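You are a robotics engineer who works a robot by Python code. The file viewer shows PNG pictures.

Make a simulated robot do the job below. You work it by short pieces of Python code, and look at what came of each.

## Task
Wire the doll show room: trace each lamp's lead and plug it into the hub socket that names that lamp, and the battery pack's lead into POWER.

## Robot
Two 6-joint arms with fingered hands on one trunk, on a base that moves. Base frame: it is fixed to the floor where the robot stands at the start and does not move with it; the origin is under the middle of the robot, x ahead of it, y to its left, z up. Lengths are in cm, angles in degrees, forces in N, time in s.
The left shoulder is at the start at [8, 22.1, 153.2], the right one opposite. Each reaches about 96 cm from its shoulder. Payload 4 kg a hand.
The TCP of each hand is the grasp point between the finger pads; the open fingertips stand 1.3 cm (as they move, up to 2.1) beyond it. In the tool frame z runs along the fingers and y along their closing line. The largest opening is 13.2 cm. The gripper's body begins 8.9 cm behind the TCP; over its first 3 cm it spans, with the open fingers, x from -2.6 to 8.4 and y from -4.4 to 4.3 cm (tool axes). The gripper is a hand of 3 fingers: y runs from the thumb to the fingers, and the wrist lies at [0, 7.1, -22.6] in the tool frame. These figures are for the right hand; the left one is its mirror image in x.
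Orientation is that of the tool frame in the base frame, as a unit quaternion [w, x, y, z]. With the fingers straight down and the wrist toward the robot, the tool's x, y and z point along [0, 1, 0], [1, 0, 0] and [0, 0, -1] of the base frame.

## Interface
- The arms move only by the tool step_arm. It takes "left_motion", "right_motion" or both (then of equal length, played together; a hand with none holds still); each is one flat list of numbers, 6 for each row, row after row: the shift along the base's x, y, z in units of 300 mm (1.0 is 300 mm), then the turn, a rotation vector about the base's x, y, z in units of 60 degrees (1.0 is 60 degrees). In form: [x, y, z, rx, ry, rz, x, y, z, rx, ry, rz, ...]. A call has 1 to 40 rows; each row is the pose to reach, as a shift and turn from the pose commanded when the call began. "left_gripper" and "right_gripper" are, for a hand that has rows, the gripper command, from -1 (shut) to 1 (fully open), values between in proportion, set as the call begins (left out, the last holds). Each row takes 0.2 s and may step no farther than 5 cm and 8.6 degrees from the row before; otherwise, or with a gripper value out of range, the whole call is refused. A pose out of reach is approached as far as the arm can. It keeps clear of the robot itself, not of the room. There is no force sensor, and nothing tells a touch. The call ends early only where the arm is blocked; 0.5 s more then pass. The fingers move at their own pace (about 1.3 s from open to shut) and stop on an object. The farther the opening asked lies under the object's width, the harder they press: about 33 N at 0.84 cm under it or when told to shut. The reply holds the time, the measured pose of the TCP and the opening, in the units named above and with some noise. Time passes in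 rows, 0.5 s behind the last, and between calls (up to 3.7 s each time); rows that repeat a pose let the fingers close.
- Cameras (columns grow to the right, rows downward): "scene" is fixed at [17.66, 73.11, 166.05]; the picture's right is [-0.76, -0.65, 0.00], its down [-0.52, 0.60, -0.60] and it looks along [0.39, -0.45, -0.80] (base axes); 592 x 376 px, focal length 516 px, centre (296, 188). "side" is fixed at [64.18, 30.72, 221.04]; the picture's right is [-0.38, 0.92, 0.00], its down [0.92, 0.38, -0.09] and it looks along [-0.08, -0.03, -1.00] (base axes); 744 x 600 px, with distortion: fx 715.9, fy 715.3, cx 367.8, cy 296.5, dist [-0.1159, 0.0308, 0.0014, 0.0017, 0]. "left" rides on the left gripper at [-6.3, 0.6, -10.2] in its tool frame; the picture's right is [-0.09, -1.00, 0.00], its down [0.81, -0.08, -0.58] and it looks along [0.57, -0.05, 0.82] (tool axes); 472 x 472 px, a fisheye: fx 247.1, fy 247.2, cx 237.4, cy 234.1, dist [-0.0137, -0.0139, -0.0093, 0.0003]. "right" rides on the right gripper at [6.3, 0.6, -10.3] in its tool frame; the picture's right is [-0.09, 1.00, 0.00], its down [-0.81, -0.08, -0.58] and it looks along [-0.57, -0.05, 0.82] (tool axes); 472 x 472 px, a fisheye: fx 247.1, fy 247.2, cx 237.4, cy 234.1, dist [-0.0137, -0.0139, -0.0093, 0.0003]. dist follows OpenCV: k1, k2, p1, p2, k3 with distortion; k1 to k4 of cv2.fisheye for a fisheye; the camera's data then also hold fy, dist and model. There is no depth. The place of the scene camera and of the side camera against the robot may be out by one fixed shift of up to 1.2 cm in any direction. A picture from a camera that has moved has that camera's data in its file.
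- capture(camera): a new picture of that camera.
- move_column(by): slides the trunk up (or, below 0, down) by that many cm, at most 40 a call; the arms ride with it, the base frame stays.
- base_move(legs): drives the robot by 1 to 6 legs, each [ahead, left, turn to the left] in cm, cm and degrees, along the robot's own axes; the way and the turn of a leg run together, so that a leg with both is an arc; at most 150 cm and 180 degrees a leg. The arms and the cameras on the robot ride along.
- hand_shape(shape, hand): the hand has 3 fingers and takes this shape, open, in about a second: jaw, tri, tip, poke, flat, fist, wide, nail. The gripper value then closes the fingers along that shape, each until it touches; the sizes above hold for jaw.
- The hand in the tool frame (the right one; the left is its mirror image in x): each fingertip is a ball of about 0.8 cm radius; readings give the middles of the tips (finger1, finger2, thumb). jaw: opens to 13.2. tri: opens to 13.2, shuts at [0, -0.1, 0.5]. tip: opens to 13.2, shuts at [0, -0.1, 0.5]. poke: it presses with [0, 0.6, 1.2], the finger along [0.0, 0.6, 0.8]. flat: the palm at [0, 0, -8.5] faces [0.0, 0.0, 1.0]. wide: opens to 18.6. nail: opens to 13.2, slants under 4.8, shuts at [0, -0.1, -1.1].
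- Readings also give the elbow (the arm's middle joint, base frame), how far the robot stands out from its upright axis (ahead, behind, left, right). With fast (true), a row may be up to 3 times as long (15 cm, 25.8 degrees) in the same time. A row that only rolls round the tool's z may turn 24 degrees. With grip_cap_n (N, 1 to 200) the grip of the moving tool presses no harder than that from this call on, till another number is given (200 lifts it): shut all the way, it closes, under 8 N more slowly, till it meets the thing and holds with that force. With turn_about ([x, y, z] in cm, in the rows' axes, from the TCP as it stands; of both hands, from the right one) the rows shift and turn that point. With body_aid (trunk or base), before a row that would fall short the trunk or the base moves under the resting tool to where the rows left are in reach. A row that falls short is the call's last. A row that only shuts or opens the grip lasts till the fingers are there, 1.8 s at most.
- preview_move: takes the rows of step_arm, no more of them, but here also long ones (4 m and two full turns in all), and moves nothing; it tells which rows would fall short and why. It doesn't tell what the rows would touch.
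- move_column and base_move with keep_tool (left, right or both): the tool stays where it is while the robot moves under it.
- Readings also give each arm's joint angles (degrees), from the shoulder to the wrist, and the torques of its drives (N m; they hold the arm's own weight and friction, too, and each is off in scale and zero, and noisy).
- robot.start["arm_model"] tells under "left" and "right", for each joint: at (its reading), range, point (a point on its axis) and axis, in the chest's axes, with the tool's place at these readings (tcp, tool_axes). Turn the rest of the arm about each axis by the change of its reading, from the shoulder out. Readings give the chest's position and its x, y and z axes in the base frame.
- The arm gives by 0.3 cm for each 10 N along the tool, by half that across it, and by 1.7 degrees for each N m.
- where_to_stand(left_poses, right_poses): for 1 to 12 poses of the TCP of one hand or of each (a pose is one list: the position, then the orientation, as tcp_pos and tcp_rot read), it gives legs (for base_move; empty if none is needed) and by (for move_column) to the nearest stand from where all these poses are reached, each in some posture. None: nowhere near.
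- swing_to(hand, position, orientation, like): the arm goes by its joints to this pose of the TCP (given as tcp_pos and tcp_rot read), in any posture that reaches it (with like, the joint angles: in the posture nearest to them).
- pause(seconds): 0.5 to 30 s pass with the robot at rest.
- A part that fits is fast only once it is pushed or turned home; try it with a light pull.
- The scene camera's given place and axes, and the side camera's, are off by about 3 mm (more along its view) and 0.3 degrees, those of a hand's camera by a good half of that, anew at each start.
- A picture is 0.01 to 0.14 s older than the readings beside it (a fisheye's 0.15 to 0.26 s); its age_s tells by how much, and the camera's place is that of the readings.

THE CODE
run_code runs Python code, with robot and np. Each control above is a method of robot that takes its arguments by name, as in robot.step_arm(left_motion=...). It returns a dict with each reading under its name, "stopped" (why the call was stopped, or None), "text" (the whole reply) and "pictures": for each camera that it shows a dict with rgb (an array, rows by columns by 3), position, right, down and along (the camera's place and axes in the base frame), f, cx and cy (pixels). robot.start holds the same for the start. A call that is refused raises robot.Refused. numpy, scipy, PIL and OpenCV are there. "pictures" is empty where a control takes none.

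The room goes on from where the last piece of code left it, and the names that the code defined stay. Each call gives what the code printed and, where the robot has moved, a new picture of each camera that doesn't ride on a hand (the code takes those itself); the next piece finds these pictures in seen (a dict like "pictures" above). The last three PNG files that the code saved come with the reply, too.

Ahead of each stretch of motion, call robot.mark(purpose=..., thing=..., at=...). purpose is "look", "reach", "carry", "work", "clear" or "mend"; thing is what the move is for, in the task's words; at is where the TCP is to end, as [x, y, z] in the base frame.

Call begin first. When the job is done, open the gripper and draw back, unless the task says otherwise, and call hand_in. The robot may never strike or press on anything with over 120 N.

Request:
begin()

```text
The code runs in /workdir/runs/start0.
time: 0.0
left_tcp_pos: [36.35, 22.19, 80.07]
left_tcp_rot: [-0.001, 0.707, 0.707, 0.0]
left_grip_width: 13.19
left_shape: jaw
left_fingertips: [[-1.13, 7.42, 0.51], [1.15, 7.36, 0.49], [-0.03, -7.49, 0.37]]
left_joint angles: [0.0, -0.6, 0.0, 74.9, 0.0, -114.3, 0.0]
left_joint torques: [-0.57, 7.4, 0.06, 5.36, -0.02, -0.5, 0.04]
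left_elbow: [11.44, 21.98, 116.04]
right_tcp_pos: [36.28, -22.02, 80.22]
right_tcp_rot: [0.0, 0.707, 0.707, 0.0]
right_grip_width: 13.17
right_shape: jaw
right_fingertips: [[1.21, 7.45, 0.5], [-1.18, 7.41, 0.5], [-0.09, -7.56, 0.37]]
right_joint angles: [0.0, -0.7, 0.0, 75.1, 0.0, -114.3, 0.0]
right_joint torques: [0.0, 8.1, -0.46, 5.42, 0.03, -0.5, 0.04]
right_elbow: [11.63, -22.22, 115.65]
trunk travel left (down, up): [-78.5, 5.5]
robot x, y, heading: [-0.13, 0.24, -0.1]
stands out: [48.9, 29.0, 29.3, 29.2]
chest position: [0.18, -0.03, 153.2]
chest axes: [[1.0, 0.0, -0.0016], [0.0, 1.0, 0.0], [0.0016, 0.0, 1.0]]
at 0 s; pictures: scene, side
```

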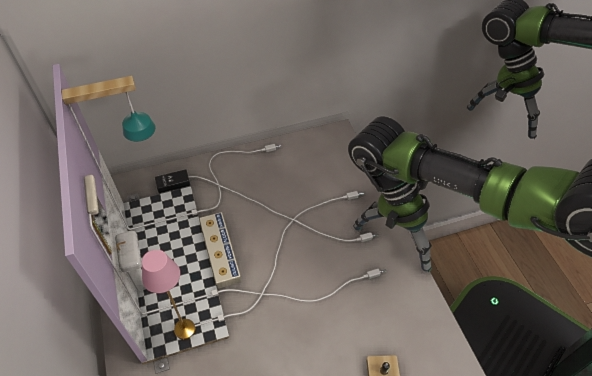

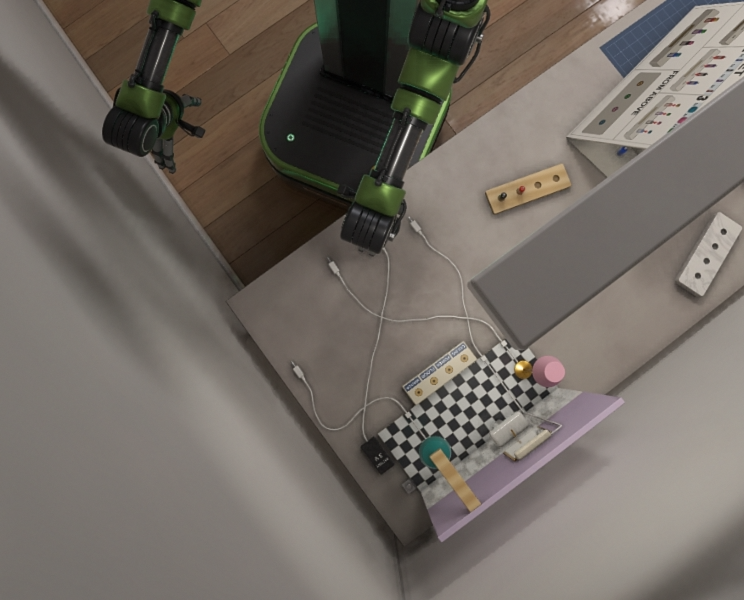

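```python
import cv2, json
from PIL import Image
print(robot.start.keys())
for k,v in robot.start['pictures'].items():
    print(k,{a:(b if a!='rgb' else b.shape) for a,b in v.items()})
print(robot.start['arm_model'])
def save(img,name,box=None,s=1):
    if box is not None:
        img=img[box[1]:box[3],box[0]:box[2]]
    if s!=1: img=cv2.resize(img,None,fx=s,fy=s,interpolation=cv2.INTER_CUBIC)
    Image.fromarray(img).save(name)
P=robot.start['pictures']
save(P['scene']['rgb'],'a.png',(40,50,420,376),3.5)
save(P['side']['rgb'],'b.png',(270,200,640,550),3.5)
r=robot.capture(camera='left')
print({a:(b if a!='rgb' else b.shape) for a,b in r['pictures']['left'].items()})
save(r['pictures']['left']['rgb'],'c.png',None,2)
```

```text
dict_keys(['stopped', 'text', 'time', 'left_tcp_pos', 'left_tcp_rot', 'left_grip_width', 'left_shape', 'left_fingertips', 'left_joint angles', 'left_joint torques', 'left_elbow', 'right_tcp_pos', 'right_tcp_rot', 'right_grip_width', 'right_shape', 'right_fingertips', 'right_joint angles', 'right_joint torques', 'right_elbow', 'trunk travel left (down, up)', 'robot x, y, heading', 'stands out', 'chest position', 'chest axes', 'pictures', 'arm_model'])
scene {'position': array([ 17.66,  73.11, 166.05]), 'right': array([-0.7561, -0.6544,  0.    ]), 'down': array([-0.5228,  0.6041, -0.6014]), 'along': array([ 0.3936, -0.4547, -0.7989]), 'f': 516.5, 'cx': 296.0, 'cy': 188.0, 'age_s': 0.104, 'rgb': (376, 592, 3)}
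right {'position': array([ 36.98, -15.87,  90.44]), 'right': array([ 0.9957, -0.0924, -0.0022]), 'down': array([-0.0743, -0.8142,  0.5759]), 'along': array([-0.055 , -0.5732, -0.8176]), 'f': 247.1, 'cx': 237.4, 'cy': 234.1, 'fy': 247.2, 'dist': array([-0.0137, -0.0139, -0.0093,  0.0003]), 'model': 'fisheye', 'age_s': 0.236, 'rgb': (472, 472, 3)}
left {'position': array([36.92, 15.84, 90.42]), 'right': array([-9.956e-01, -9.330e-02,  7.000e-04]), 'down': array([-0.0759,  0.8144,  0.5753]), 'along': array([-0.0542,  0.5728, -0.8179]), 'f': 247.1, 'cx': 237.4, 'cy': 234.1, 'fy': 247.2, 'dist': array([-0.0137, -0.0139, -0.0093,  0.0003]), 'model': 'fisheye', 'age_s': 0.185, 'rgb': (472, 472, 3)}
side {'position': array([ 64.18,  30.72, 221.04]), 'right': array([-0.383 ,  0.9238,  0.    ]), 'down': array([ 0.9203,  0.3815, -0.0869]), 'along': array([-0.0803, -0.0333, -0.9962]), 'f': 715.9, 'cx': 367.8, 'cy': 296.5, 'fy': 715.3, 'dist': array([-0.1159,  0.0308,  0.0014,  0.0017,  0.    ]), 'model': 'radial', 'age_s': 0.107, 'rgb': (600, 744, 3)}
{'left': {'at': [0.0, -0.61, 0.0, 74.93, 0.0, -114.28, 0.0], 'range': [[-107.0, 107.0], [-66.0, 124.0], [0.0, 0.0], [2.0, 147.0], [-164.0, 164.0], [-115.0, 115.0], [-172.0, 172.0]], 'point': [[7.73, 22.08, 10.39], [7.75, 22.08, 0.03], [7.65, 22.08, -11.22], [11.21, 22.08, -37.5], [20.73, 22.08, -44.1], [43.13, 22.08, -50.35], [38.64, 22.08, -55.72]], 'axis': [[-0.0016, 0.0, 1.0], [0.0, -1.0, 0.0], [0.0, 0.0, 0.0], [0.0, -1.0, 0.0], [-0.9632, 0.0, 0.2686], [0.0, -1.0, -0.0001], [0.641, -0.0001, 0.7675]], 'slides': [False, False, False, False, False, False, False], 'tcp': [36.11, 22.08, -72.93], 'tool_axes': [[0.0, 1.0, 0.0001], [1.0, 0.0, 0.0023], [0.0023, 0.0001, -1.0]]}, 'right': {'at': [0.0, -0.67, 0.0, 75.05, 0.0, -114.34, 0.0], 'range':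 [[-107.0, 107.0], [-66.0, 124.0], [0.0, 0.0], [2.0, 147.0], [-164.0, 164.0], [-115.0, 115.0], [-172.0, 172.0]], 'point': [[7.73, -22.09, 10.39], [7.75, -22.09, 0.03], [7.64, -22.09, -11.22], [11.17, -22.09, -37.51], [20.7, -22.09, -44.09], [43.11, -22.09, -50.32], [38.62, -22.09, -55.69]], 'axis': [[0.0016, 0.0, -1.0], [0.0, -1.0, 0.0], [0.0, 0.0, 0.0], [0.0, -1.0, 0.0], [0.9635, 0.0, -0.2676], [0.0, -1.0, 0.0], [-0.641, 0.0, -0.7676]], 'slides': [False, False, False, False, False, False, False], 'tcp': [36.09, -22.09, -72.9], 'tool_axes': [[0.0001, 1.0, 0.0], [1.0, -0.0001, 0.0023], [0.0023, 0.0, -1.0]]}}
{'position': array([36.92, 15.84, 90.42]), 'right': array([-9.956e-01, -9.330e-02,  7.000e-04]), 'down': array([-0.0759,  0.8144,  0.5753]), 'along': array([-0.0542,  0.5728, -0.8179]), 'f': 247.1, 'cx': 237.4, 'cy': 234.1, 'fy': 247.2, 'dist': array([-0.0137, -0.0139, -0.0093,  0.0003]), 'model': 'fisheye', 'age_s': 0.185, 'rgb': (472, 472, 3)}
at 0 s; pictures: a.png, b.png, c.png
```

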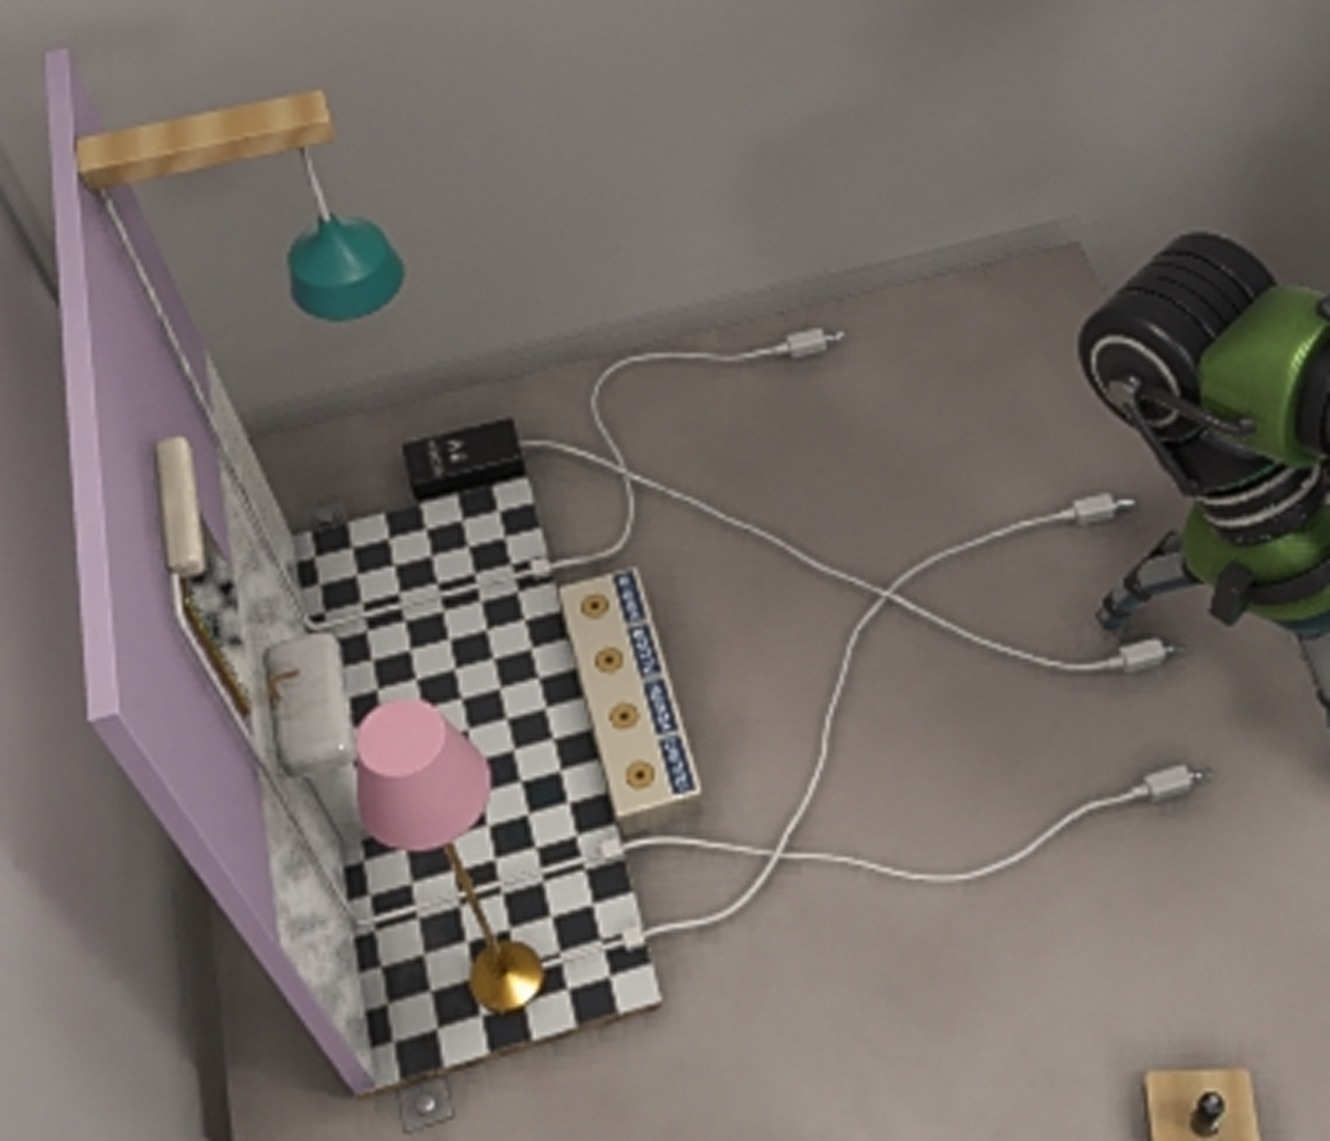

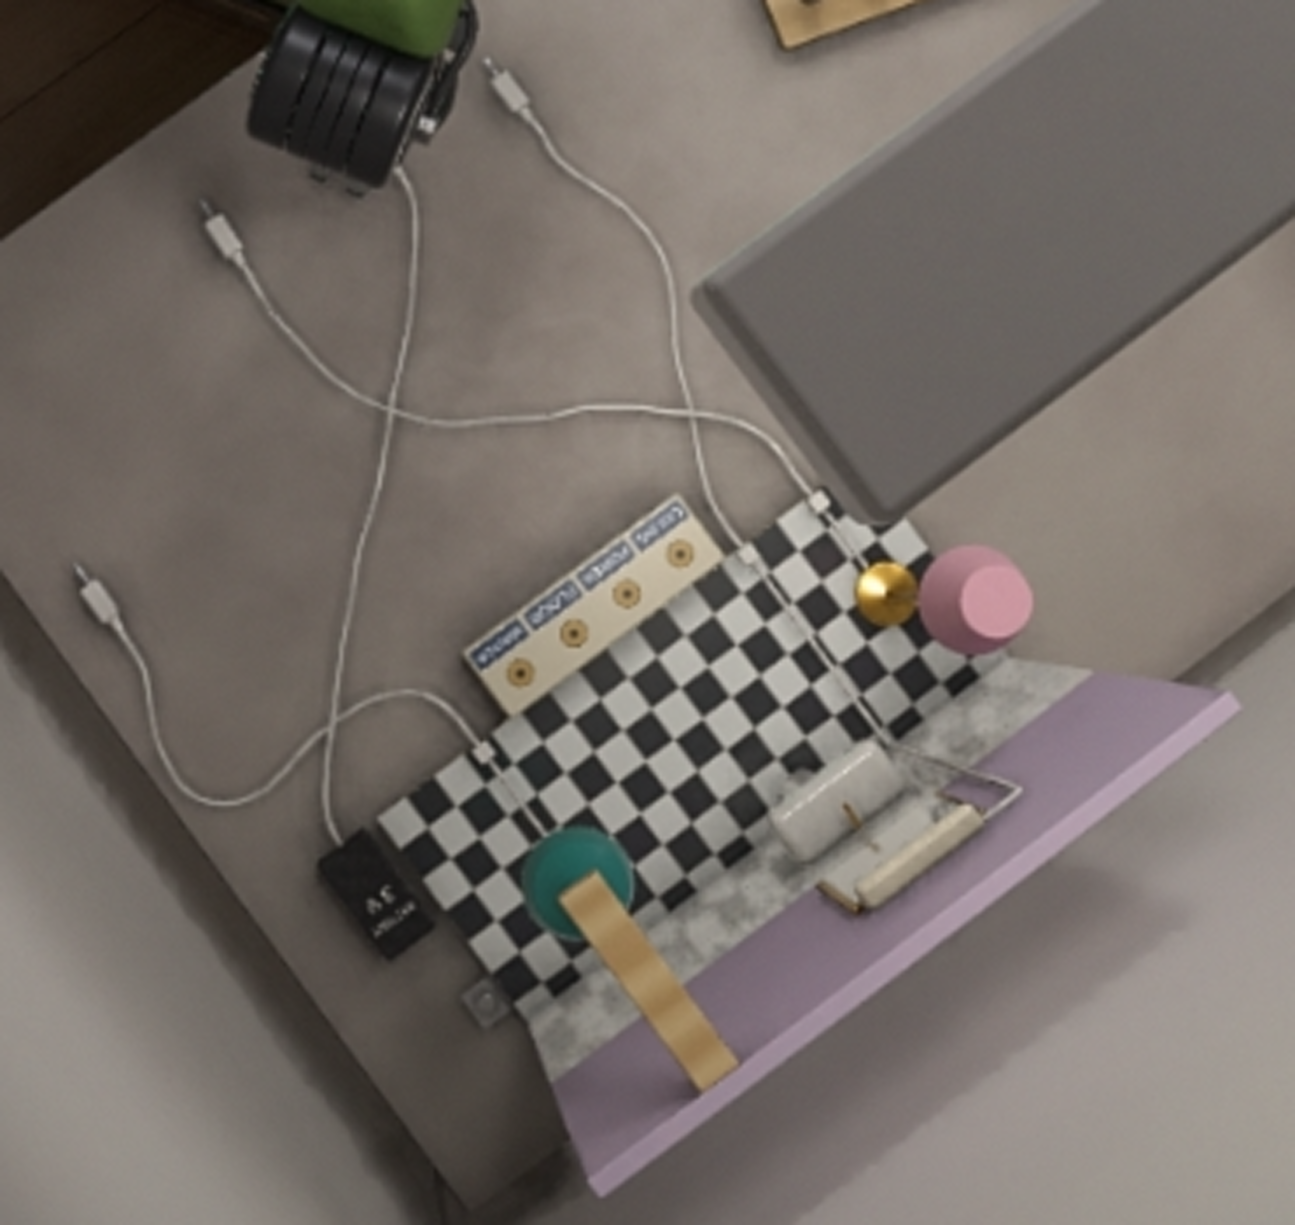

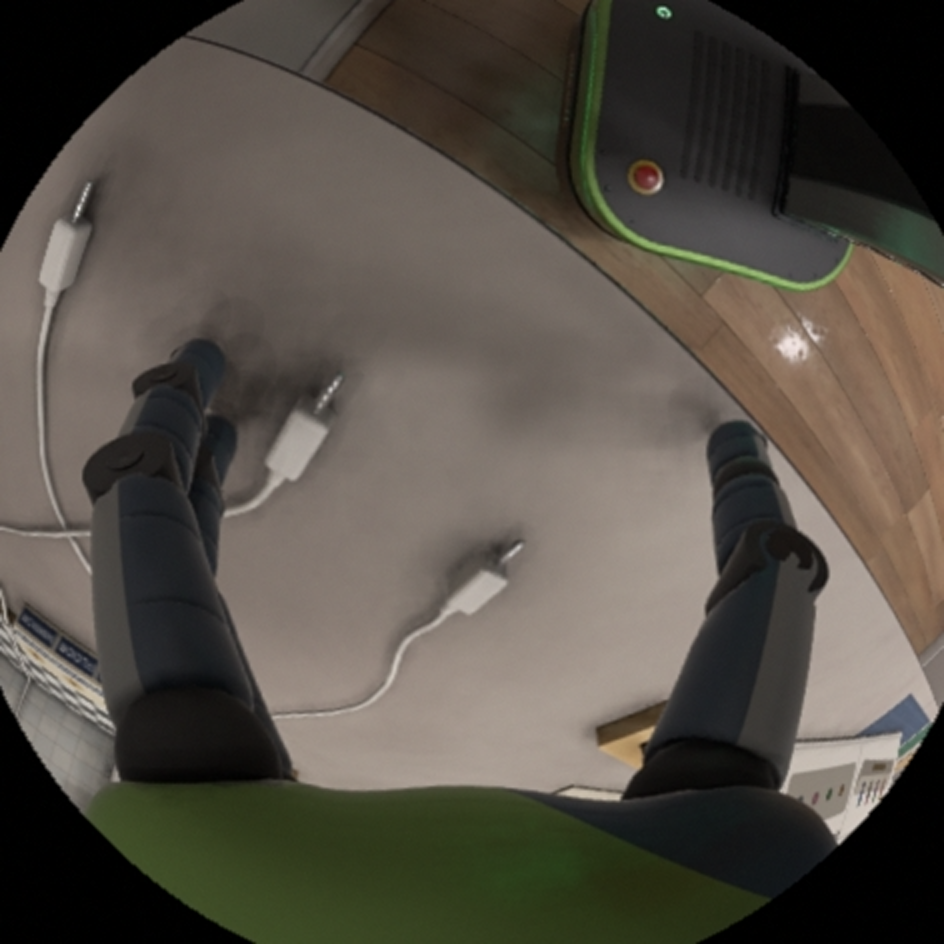

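```python
from scipy.spatial.transform import Rotation as Rot
from scipy.optimize import least_squares
np.set_printoptions(precision=2,suppress=True,linewidth=150)
def Kof(c): return np.array([[c['f'],0,c['cx']],[0,c.get('fy',c['f']),c['cy']],[0,0,1.]])
def Rc(c): return np.array([c['right'],c['down'],c['along']])
def ray(c,uv):
    p=np.array(uv,float).reshape(1,1,2)
    m=c.get('model')
    if m=='fisheye':
        x=(uv[0]-c['cx'])/c['f']; y=(uv[1]-c['cy'])/c['fy']; td=np.hypot(x,y); t=td; k=c['dist']
        for _ in range(30): t=td/(1+k[0]*t**2+k[1]*t**4+k[2]*t**6+k[3]*t**8)
        d=np.array([np.sin(t)*x/max(td,1e-9),np.sin(t)*y/max(td,1e-9),np.cos(t)])
    else:
        q=cv2.undistortPoints(p,Kof(c),np.array(c['dist']) if m else None).ravel(); d=np.array([q[0],q[1],1])
    d=Rc(c).T@d
    return np.array(c['position'],float),d/np.linalg.norm(d)
def proj(c,X):
    X=np.atleast_2d(np.array(X,float)); q=(X-c['position'])@Rc(c).T
    m=c.get('model')
    if m=='fisheye':
        r=np.hypot(q[:,0],q[:,1]); t=np.arctan2(r,q[:,2]); k=c['dist']
        td=t*(1+k[0]*t**2+k[1]*t**4+k[2]*t**6+k[3]*t**8)
        o=np.stack([c['f']*td*q[:,0]/np.maximum(r,1e-9)+c['cx'],c['fy']*td*q[:,1]/np.maximum(r,1e-9)+c['cy']],1)
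    else:
        x=q[:,0]/q[:,2]; y=q[:,1]/q[:,2]
        if m:
            k1,k2,p1,p2,k3=c['dist']; r2=x*x+y*y; s=1+k1*r2+k2*r2**2+k3*r2**3
            x,y=x*s+2*p1*x*y+p2*(r2+2*x*x),y*s+p1*(r2+2*y*y)+2*p2*x*y
        o=np.stack([c['f']*x+c['cx'],c.get('fy',c['f'])*y+c['cy']],1)
    return o if len(o)>1 else o[0]
def onz(c,uv,z):
    o,d=ray(c,uv); return o+d*(z-o[2])/d[2]
def tri(obs):
    A=np.zeros((3,3));b=np.zeros(3);rs=[ray(c,uv) for c,uv in obs]
    for o,d in rs:
        M=np.eye(3)-np.outer(d,d);A+=M;b+=M@o
    X=np.linalg.solve(A,b)
    return X,[round(float(np.linalg.norm(np.cross(X-o,d))),2) for o,d in rs]
sc,sd,L0=P['scene'],P['side'],P['left']
A=lambda u,v:(40+(u+.5)/3.5-.5,50+(v+.5)/3.5-.5)
B=lambda u,v:(270+(u+.5)/3.5-.5,200+(v+.5)/3.5-.5)
C=lambda u,v:((u+.5)/2-.5,(v+.5)/2-.5)
pts={'s_mirror':((595,605),(520,673)),'s_floor':((609,659),(573,633)),'s_power':((624,716),(626,594)),'s_ceil':((640,774),(680,553)),
'p_ceil':((808,344),(97,598)),'p_floor':((1094,510),(223,237)),'p_mirror':((1168,783),(509,91)),
'clip_ceil':((540,567),(484,750)),'clip_mirror':((607,847),(747,553)),'clip_floor':((631,936),(820,500)),
'pink_top':((400,738),(995,603)),'beam_end':((322,92),(560,895)),'wall_top_l':((92,717),(1240,706)),'wall_top_r':((48,52),(600,1195)),'screw':((328,517),(485,1002)),
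'hub_c1':((637,568),(463,655)),'hub_c2':((700,793),(678,494))}
for k,(a,b) in pts.items(): print(k,*tri([(sc,A(*a)),(sd,B(*b))]))
print('table corner',tri([(sc,A(1080,242)),(sd,(227,301))]))
for k,a,c in [('floor',(1094,510),(65,255)),('power',(1145,656),(297,445)),('mirror',(1168,783),(477,592))]:
    print(k,*tri([(sc,A(*a)),(L0,C(*c))]))
print(tri([(sd,B(223,237)),(L0,C(65,255))]),tri([(sd,B(509,91)),(L0,C(477,592))]))
save(P['right']['rgb'],'c.png',None,2)
save(P['side']['rgb'],'b.png',(390,330,490,420),10)
save(P['side']['rgb'],'a.png',(440,0,744,350),3)
```

```text
s_mirror [66.43 42.29 81.53] [0.13, 0.13]
s_floor [63.28 44.19 81.52] [0.16, 0.16]
s_power [60.15 46.11 81.42] [0.15, 0.15]
s_ceil [56.92 48.02 81.62] [0.16, 0.16]
p_ceil [71.78 18.93 79.46] [0.22, 0.22]
p_floor [50.13 17.52 79.46] [0.16, 0.16]
p_mirror [36.16 29.41 79.68] [0.21, 0.21]
clip_ceil [71.2  42.18 80.61] [0.19, 0.19]
clip_mirror [55.51 51.71 80.76] [0.28, 0.28]
clip_floor [51.14 54.34 80.82] [0.2, 0.2]
pink_top [ 54.59  59.75 104.2 ] [0.08, 0.08]
beam_end [ 73.81  44.56 115.73] [0.18, 0.18]
wall_top_l [ 55.6   68.17 115.86] [0.05, 0.05]
wall_top_r [ 84.59  50.71 115.84] [0.06, 0.06]
screw [84.17 47.6  79.41] [0.1, 0.1]
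hub_c1 [66.68 38.96 81.24] [0.06, 0.06]
hub_c2 [53.89 46.7  81.39] [0.14, 0.14]
table corner (array([64.39,  0.38, 79.29]), [0.05, 0.05])
floor [50.42 17.15 78.15] [0.39, 0.39]
power [41.75 23.61 78.88] [0.36, 0.36]
mirror [36.02 29.19 79.05] [0.42, 0.42]
(array([49.88, 17.31, 78.22]), [0.02, 0.02]) (array([35.7 , 29.28, 78.83]), [0.11, 0.11])
at 0 s; pictures: c.png, b.png, a.png
```

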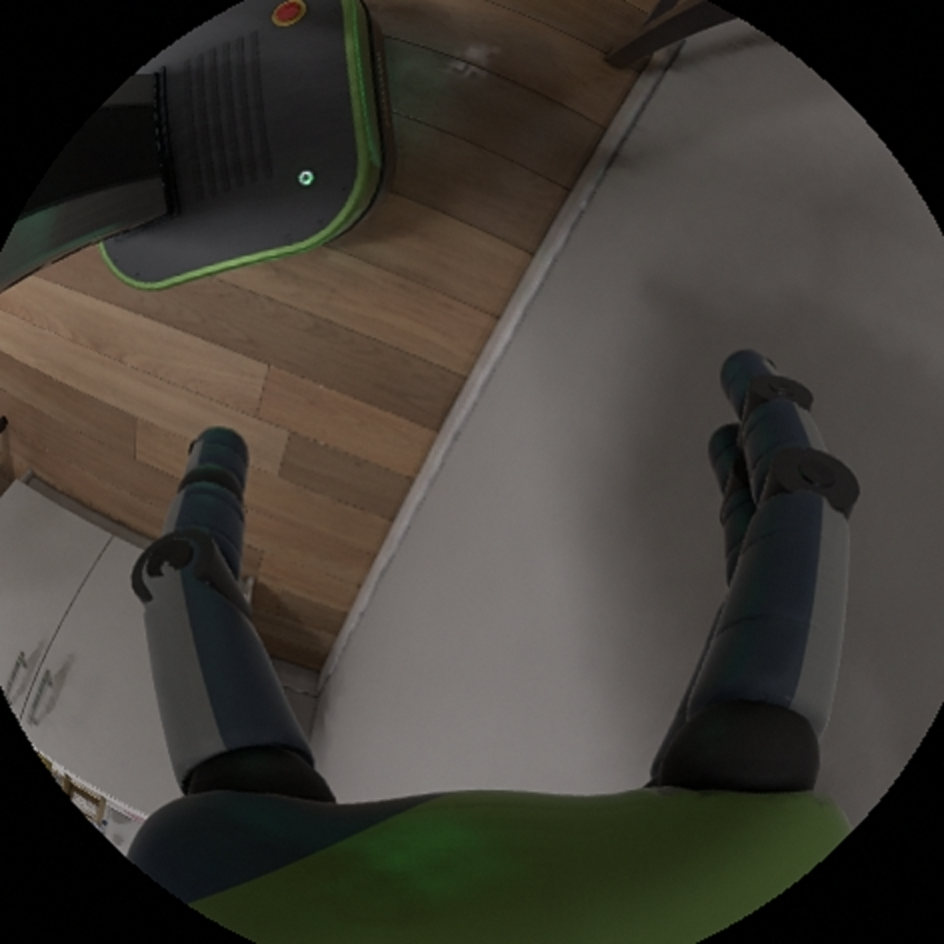

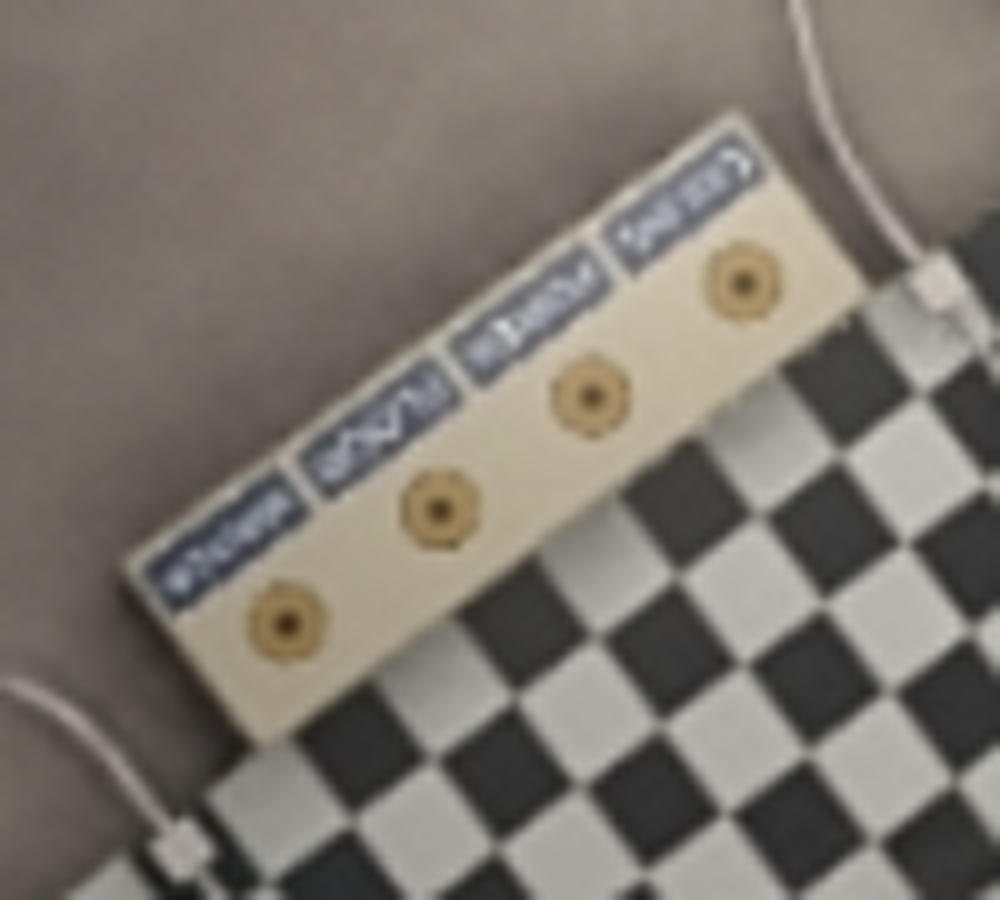

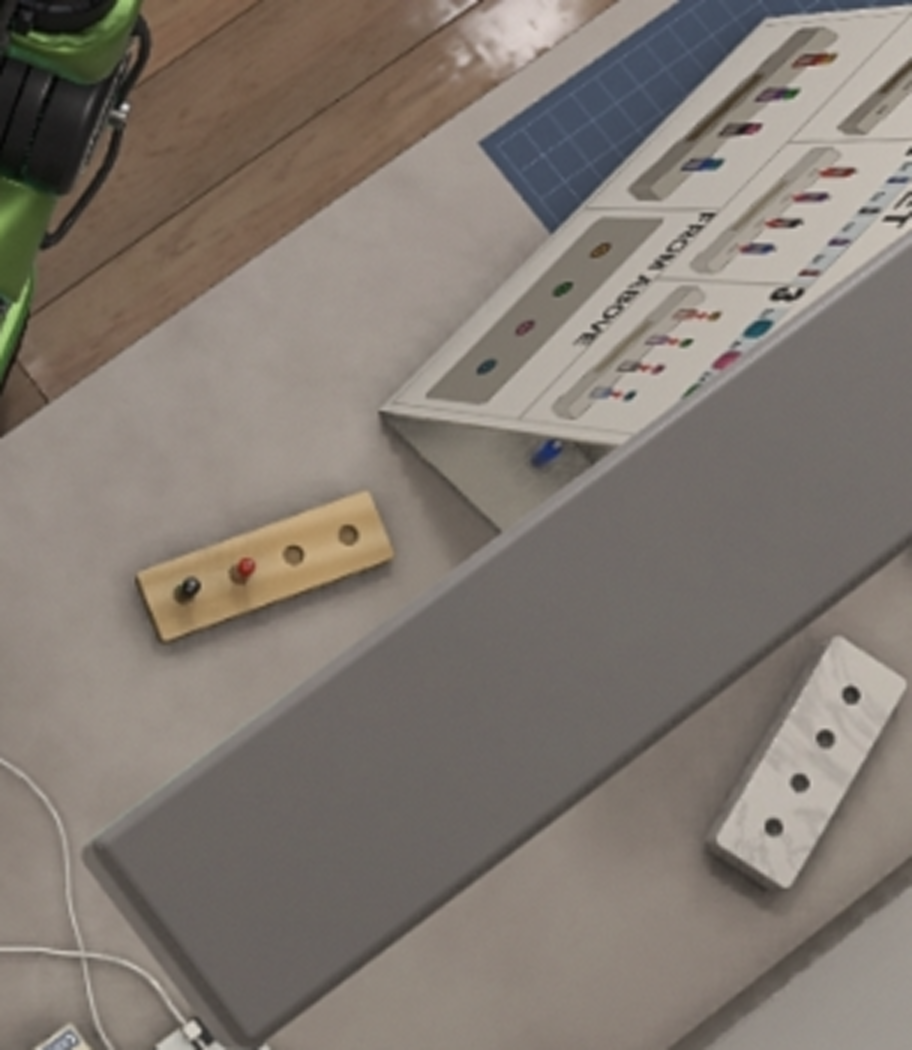

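```python
S={k:tri([(sc,A(*pts['s_'+k][0])),(sd,B(*pts['s_'+k][1]))])[0] for k in ['mirror','floor','power','ceil']}
U=S['ceil']-S['mirror'];U[2]=0;U/=np.linalg.norm(U);N=np.array([U[1],-U[0],0]);Z=np.array([0,0,1.])
print(U,N,np.degrees(np.arctan2(N[1],N[0])))
T=lambda X:np.array([np.dot(X,U),np.dot(X,N),X[2]])
W=lambda u,n,z:u*U+n*N+z*Z
for k,(a,b) in pts.items(): print(k,T(tri([(sc,A(*a)),(sd,B(*b))])[0]))
for z in range(100,200,10):
    a,b=onz(sd,(469,284),z),onz(sd,(523,349),z)
    print(z,T(a),T(b),proj(sc,a),proj(sc,b))
print('wall base',[T(onz(sd,p,0)) for p in [(50,20),(150,160),(238,283)]], [T(onz(sd,p,8)) for p in [(40,20),(140,160),(228,283)]])
R0=P['right']
print([T(onz(R0,C(*p),0)) for p in [(325,665),(470,380),(610,125)]])
print('table edge',[T(onz(sd,p,79)) for p in [(227,301),(300,400),(402,545),(340,220),(600,35),(640,378),(744,305)]])
save(P['side']['rgb'],'a.png',(0,0,420,600),2)
save(P['scene']['rgb'],'b.png',None,2.5)
save(P['left']['rgb'],'c.png',(110,165,290,330),7)
```

```text
[-0.86  0.52  0.  ] [0.52 0.86 0.  ] 58.955782565233605
s_mirror [-35.11  70.5   81.53]
s_floor [-31.43  70.5   81.52]
s_power [-27.76  70.52  81.42]
s_ceil [-24.    70.5   81.62]
p_ceil [-51.74  53.23  79.46]
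p_floor [-33.92  40.86  79.46]
p_mirror [-15.81  43.85  79.68]
clip_ceil [-39.25  72.86  80.61]
clip_mirror [-20.89  72.93  80.76]
clip_floor [-15.8   72.93  80.82]
pink_top [-15.96  79.34 104.2 ]
beam_end [-40.26  76.24 115.73]
wall_top_l [-12.48  87.08 115.86]
wall_top_r [-46.32  87.07 115.84]
screw [-47.56  84.19  79.41]
hub_c1 [-37.04  67.76  81.24]
hub_c2 [-22.09  67.8   81.39]
100 [-17.74  59.43 100.  ] [-17.02  73.72 100.  ] [290.69 228.04] [198.48 257.82]
110 [-19.51  59.43 110.  ] [-18.85  72.54 110.  ] [286.19 178.55] [193.09 206.51]
120 [-21.27  59.43 120.  ] [-20.68  71.36 120.  ] [280.72 118.29] [186.52 143.99]
130 [-23.04  59.43 130.  ] [-22.51  70.18 130.  ] [273.9   43.32] [178.34  66.16]
140 [-24.81  59.43 140.  ] [-24.33  69.   140.  ] [265.19 -52.49] [167.88 -33.42]
150 [-26.58  59.43 150.  ] [-26.16  67.81 150.  ] [ 253.67 -179.24] [ 154.01 -165.33]
160 [-28.35  59.42 160.  ] [-27.99  66.63 160.  ] [ 237.72 -354.78] [ 134.78 -348.36]
170 [-30.12  59.42 170.  ] [-29.82  65.45 170.  ] [ 214.16 -614.03] [ 106.3 -619.4]
180 [-31.89  59.42 180.  ] [-31.64  64.27 180.  ] [  175.84 -1035.59] [   59.79 -1061.96]
190 [-33.66  59.42 190.  ] [-33.47  63.09 190.  ] [  102.61 -1841.35] [  -29.78 -1914.3 ]
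wall base [array([-58.16, -94.57,  -0.  ]), array([-57.77, -33.01,   0.  ]), array([-57.75,  16.44,   0.  ])] [array([-60.12, -91.13,   8.  ]), array([-59.62, -31.58,   8.  ]), array([-59.52,  16.19,   8.  ])]
[array([ -56.32, -152.09,    0.  ]), array([-56.94, -32.84,   0.  ]), array([-56.64,  24.46,   0.  ])]
table edge [array([-54.99,  33.43,  79.  ]), array([-54.74,  58.  ,  79.  ]), array([-55.44,  92.7 ,  79.  ]), array([-27.09,  33.66,  79.  ]), array([40.77, 33.82, 79.  ]), array([ 2.35, 95.01, 79.  ]), array([29.2 , 96.57, 79.  ])]
at 0 s; pictures: a.png, b.png, c.png
```

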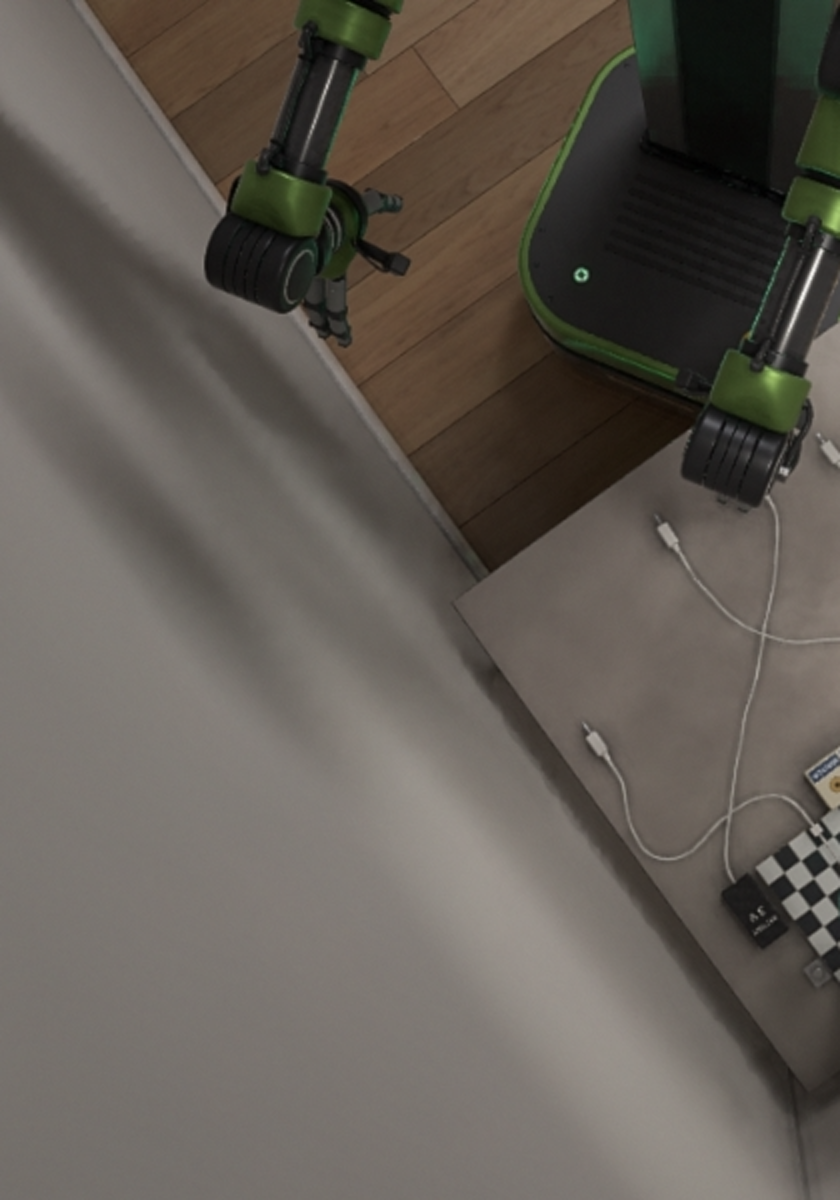

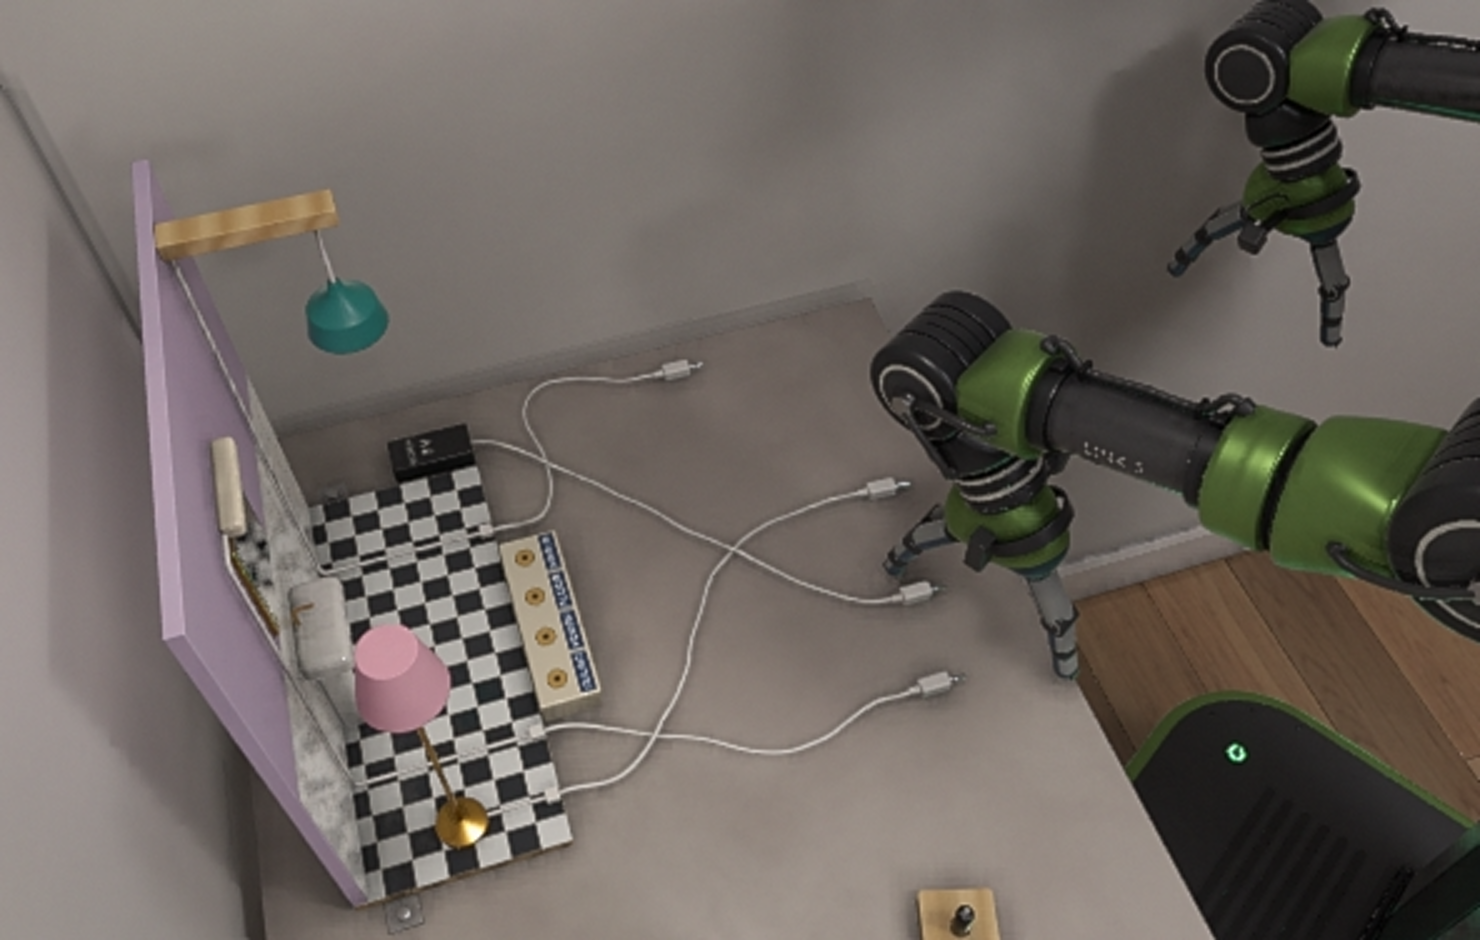

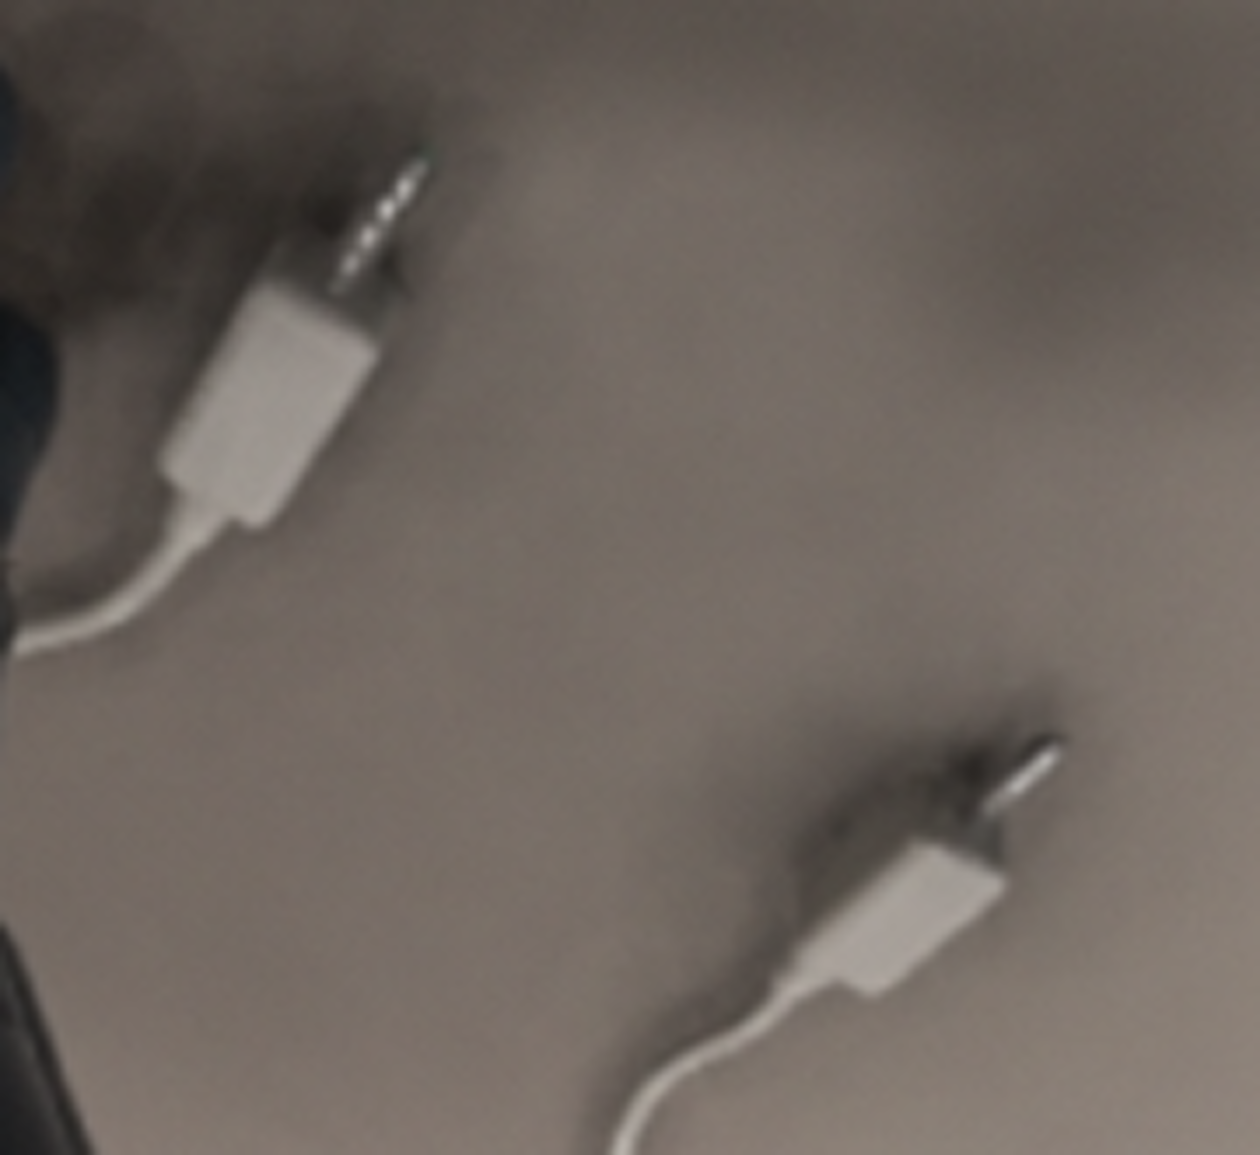

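```python
def Rq(q): return Rot.from_quat([q[1],q[2],q[3],q[0]]).as_matrix()
def qR(R):
    x,y,z,w=Rot.from_matrix(R).as_quat(); return [float(w),float(x),float(y),float(z)]
def tips(r,h): return np.array(r[h+'_tcp_pos'])+np.array(r[h+'_fingertips'])@Rq(r[h+'_tcp_rot']).T
def avg(cam,n=8):
    ps=[robot.capture(camera=cam)['pictures'][cam] for _ in range(n)]
    c=dict(ps[-1]); c['rgb']=np.mean([p['rgb'] for p in ps],0).round().astype(np.uint8)
    for k in ['position','right','down','along']: c[k]=np.mean([p[k] for p in ps],0)
    c['sd']=np.std([p['position'] for p in ps],0)
    return c
def view(c,box,s,pts=(),lines=(),gain=1.0,name=None):
    x0,y0,x1,y1=[int(v) for v in box]
    pad=200; im=cv2.copyMakeBorder(c['rgb'],pad,pad,pad,pad,cv2.BORDER_CONSTANT)
    im=cv2.resize(im[y0+pad:y1+pad,x0+pad:x1+pad],None,fx=s,fy=s,interpolation=cv2.INTER_CUBIC)
    im=np.clip(im*float(gain),0,255).astype(np.uint8)
    f=lambda p:(int(round(((p[0]-x0+.5)*s-.5)*16)),int(round(((p[1]-y0+.5)*s-.5)*16)))
    for X in pts: cv2.circle(im,f(proj(c,X)),40,(255,0,0),-1,cv2.LINE_AA,4)
    for a,b in lines: cv2.line(im,f(proj(c,a)),f(proj(c,b)),(0,255,0),1,cv2.LINE_AA,4)
    if name: Image.fromarray(im).save(name)
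    return im
sc=avg('scene');sd=avg('side');L0=avg('left');print(L0['sd'],L0['position'])
tp=list(tips(robot.start,'left'))+list(tips(robot.start,'right'))
a=np.hstack([view(sc,(340,180,450,290),6,tp,gain=1.6),view(sc,(450,50,560,160),6,tp,gain=1.6)])
b=np.hstack([view(sd,(120,80,230,190),6,tp,gain=1.6),view(sd,(320,170,430,280),6,tp,gain=1.6)])
save(np.vstack([a,b]),'a.png')
cr=[(364,408),(381,317),(468,318)]
a=np.hstack([view(sd,(x-14,y-14,x+14,y+14),14) for x,y in cr])
cr=[(219,185),(294,220),(262,294)]
b=np.hstack([view(sc,(x-14,y-14,x+14,y+14),14) for x,y in cr])
save(np.vstack([a,b]),'b.png')
view(L0,(0,60,472,400),3,tp,gain=1.5,name='c.png')
```

```text
[0. 0. 0.] [36.92 15.84 90.42]
at 0 s; pictures: a.png, b.png, c.png
```

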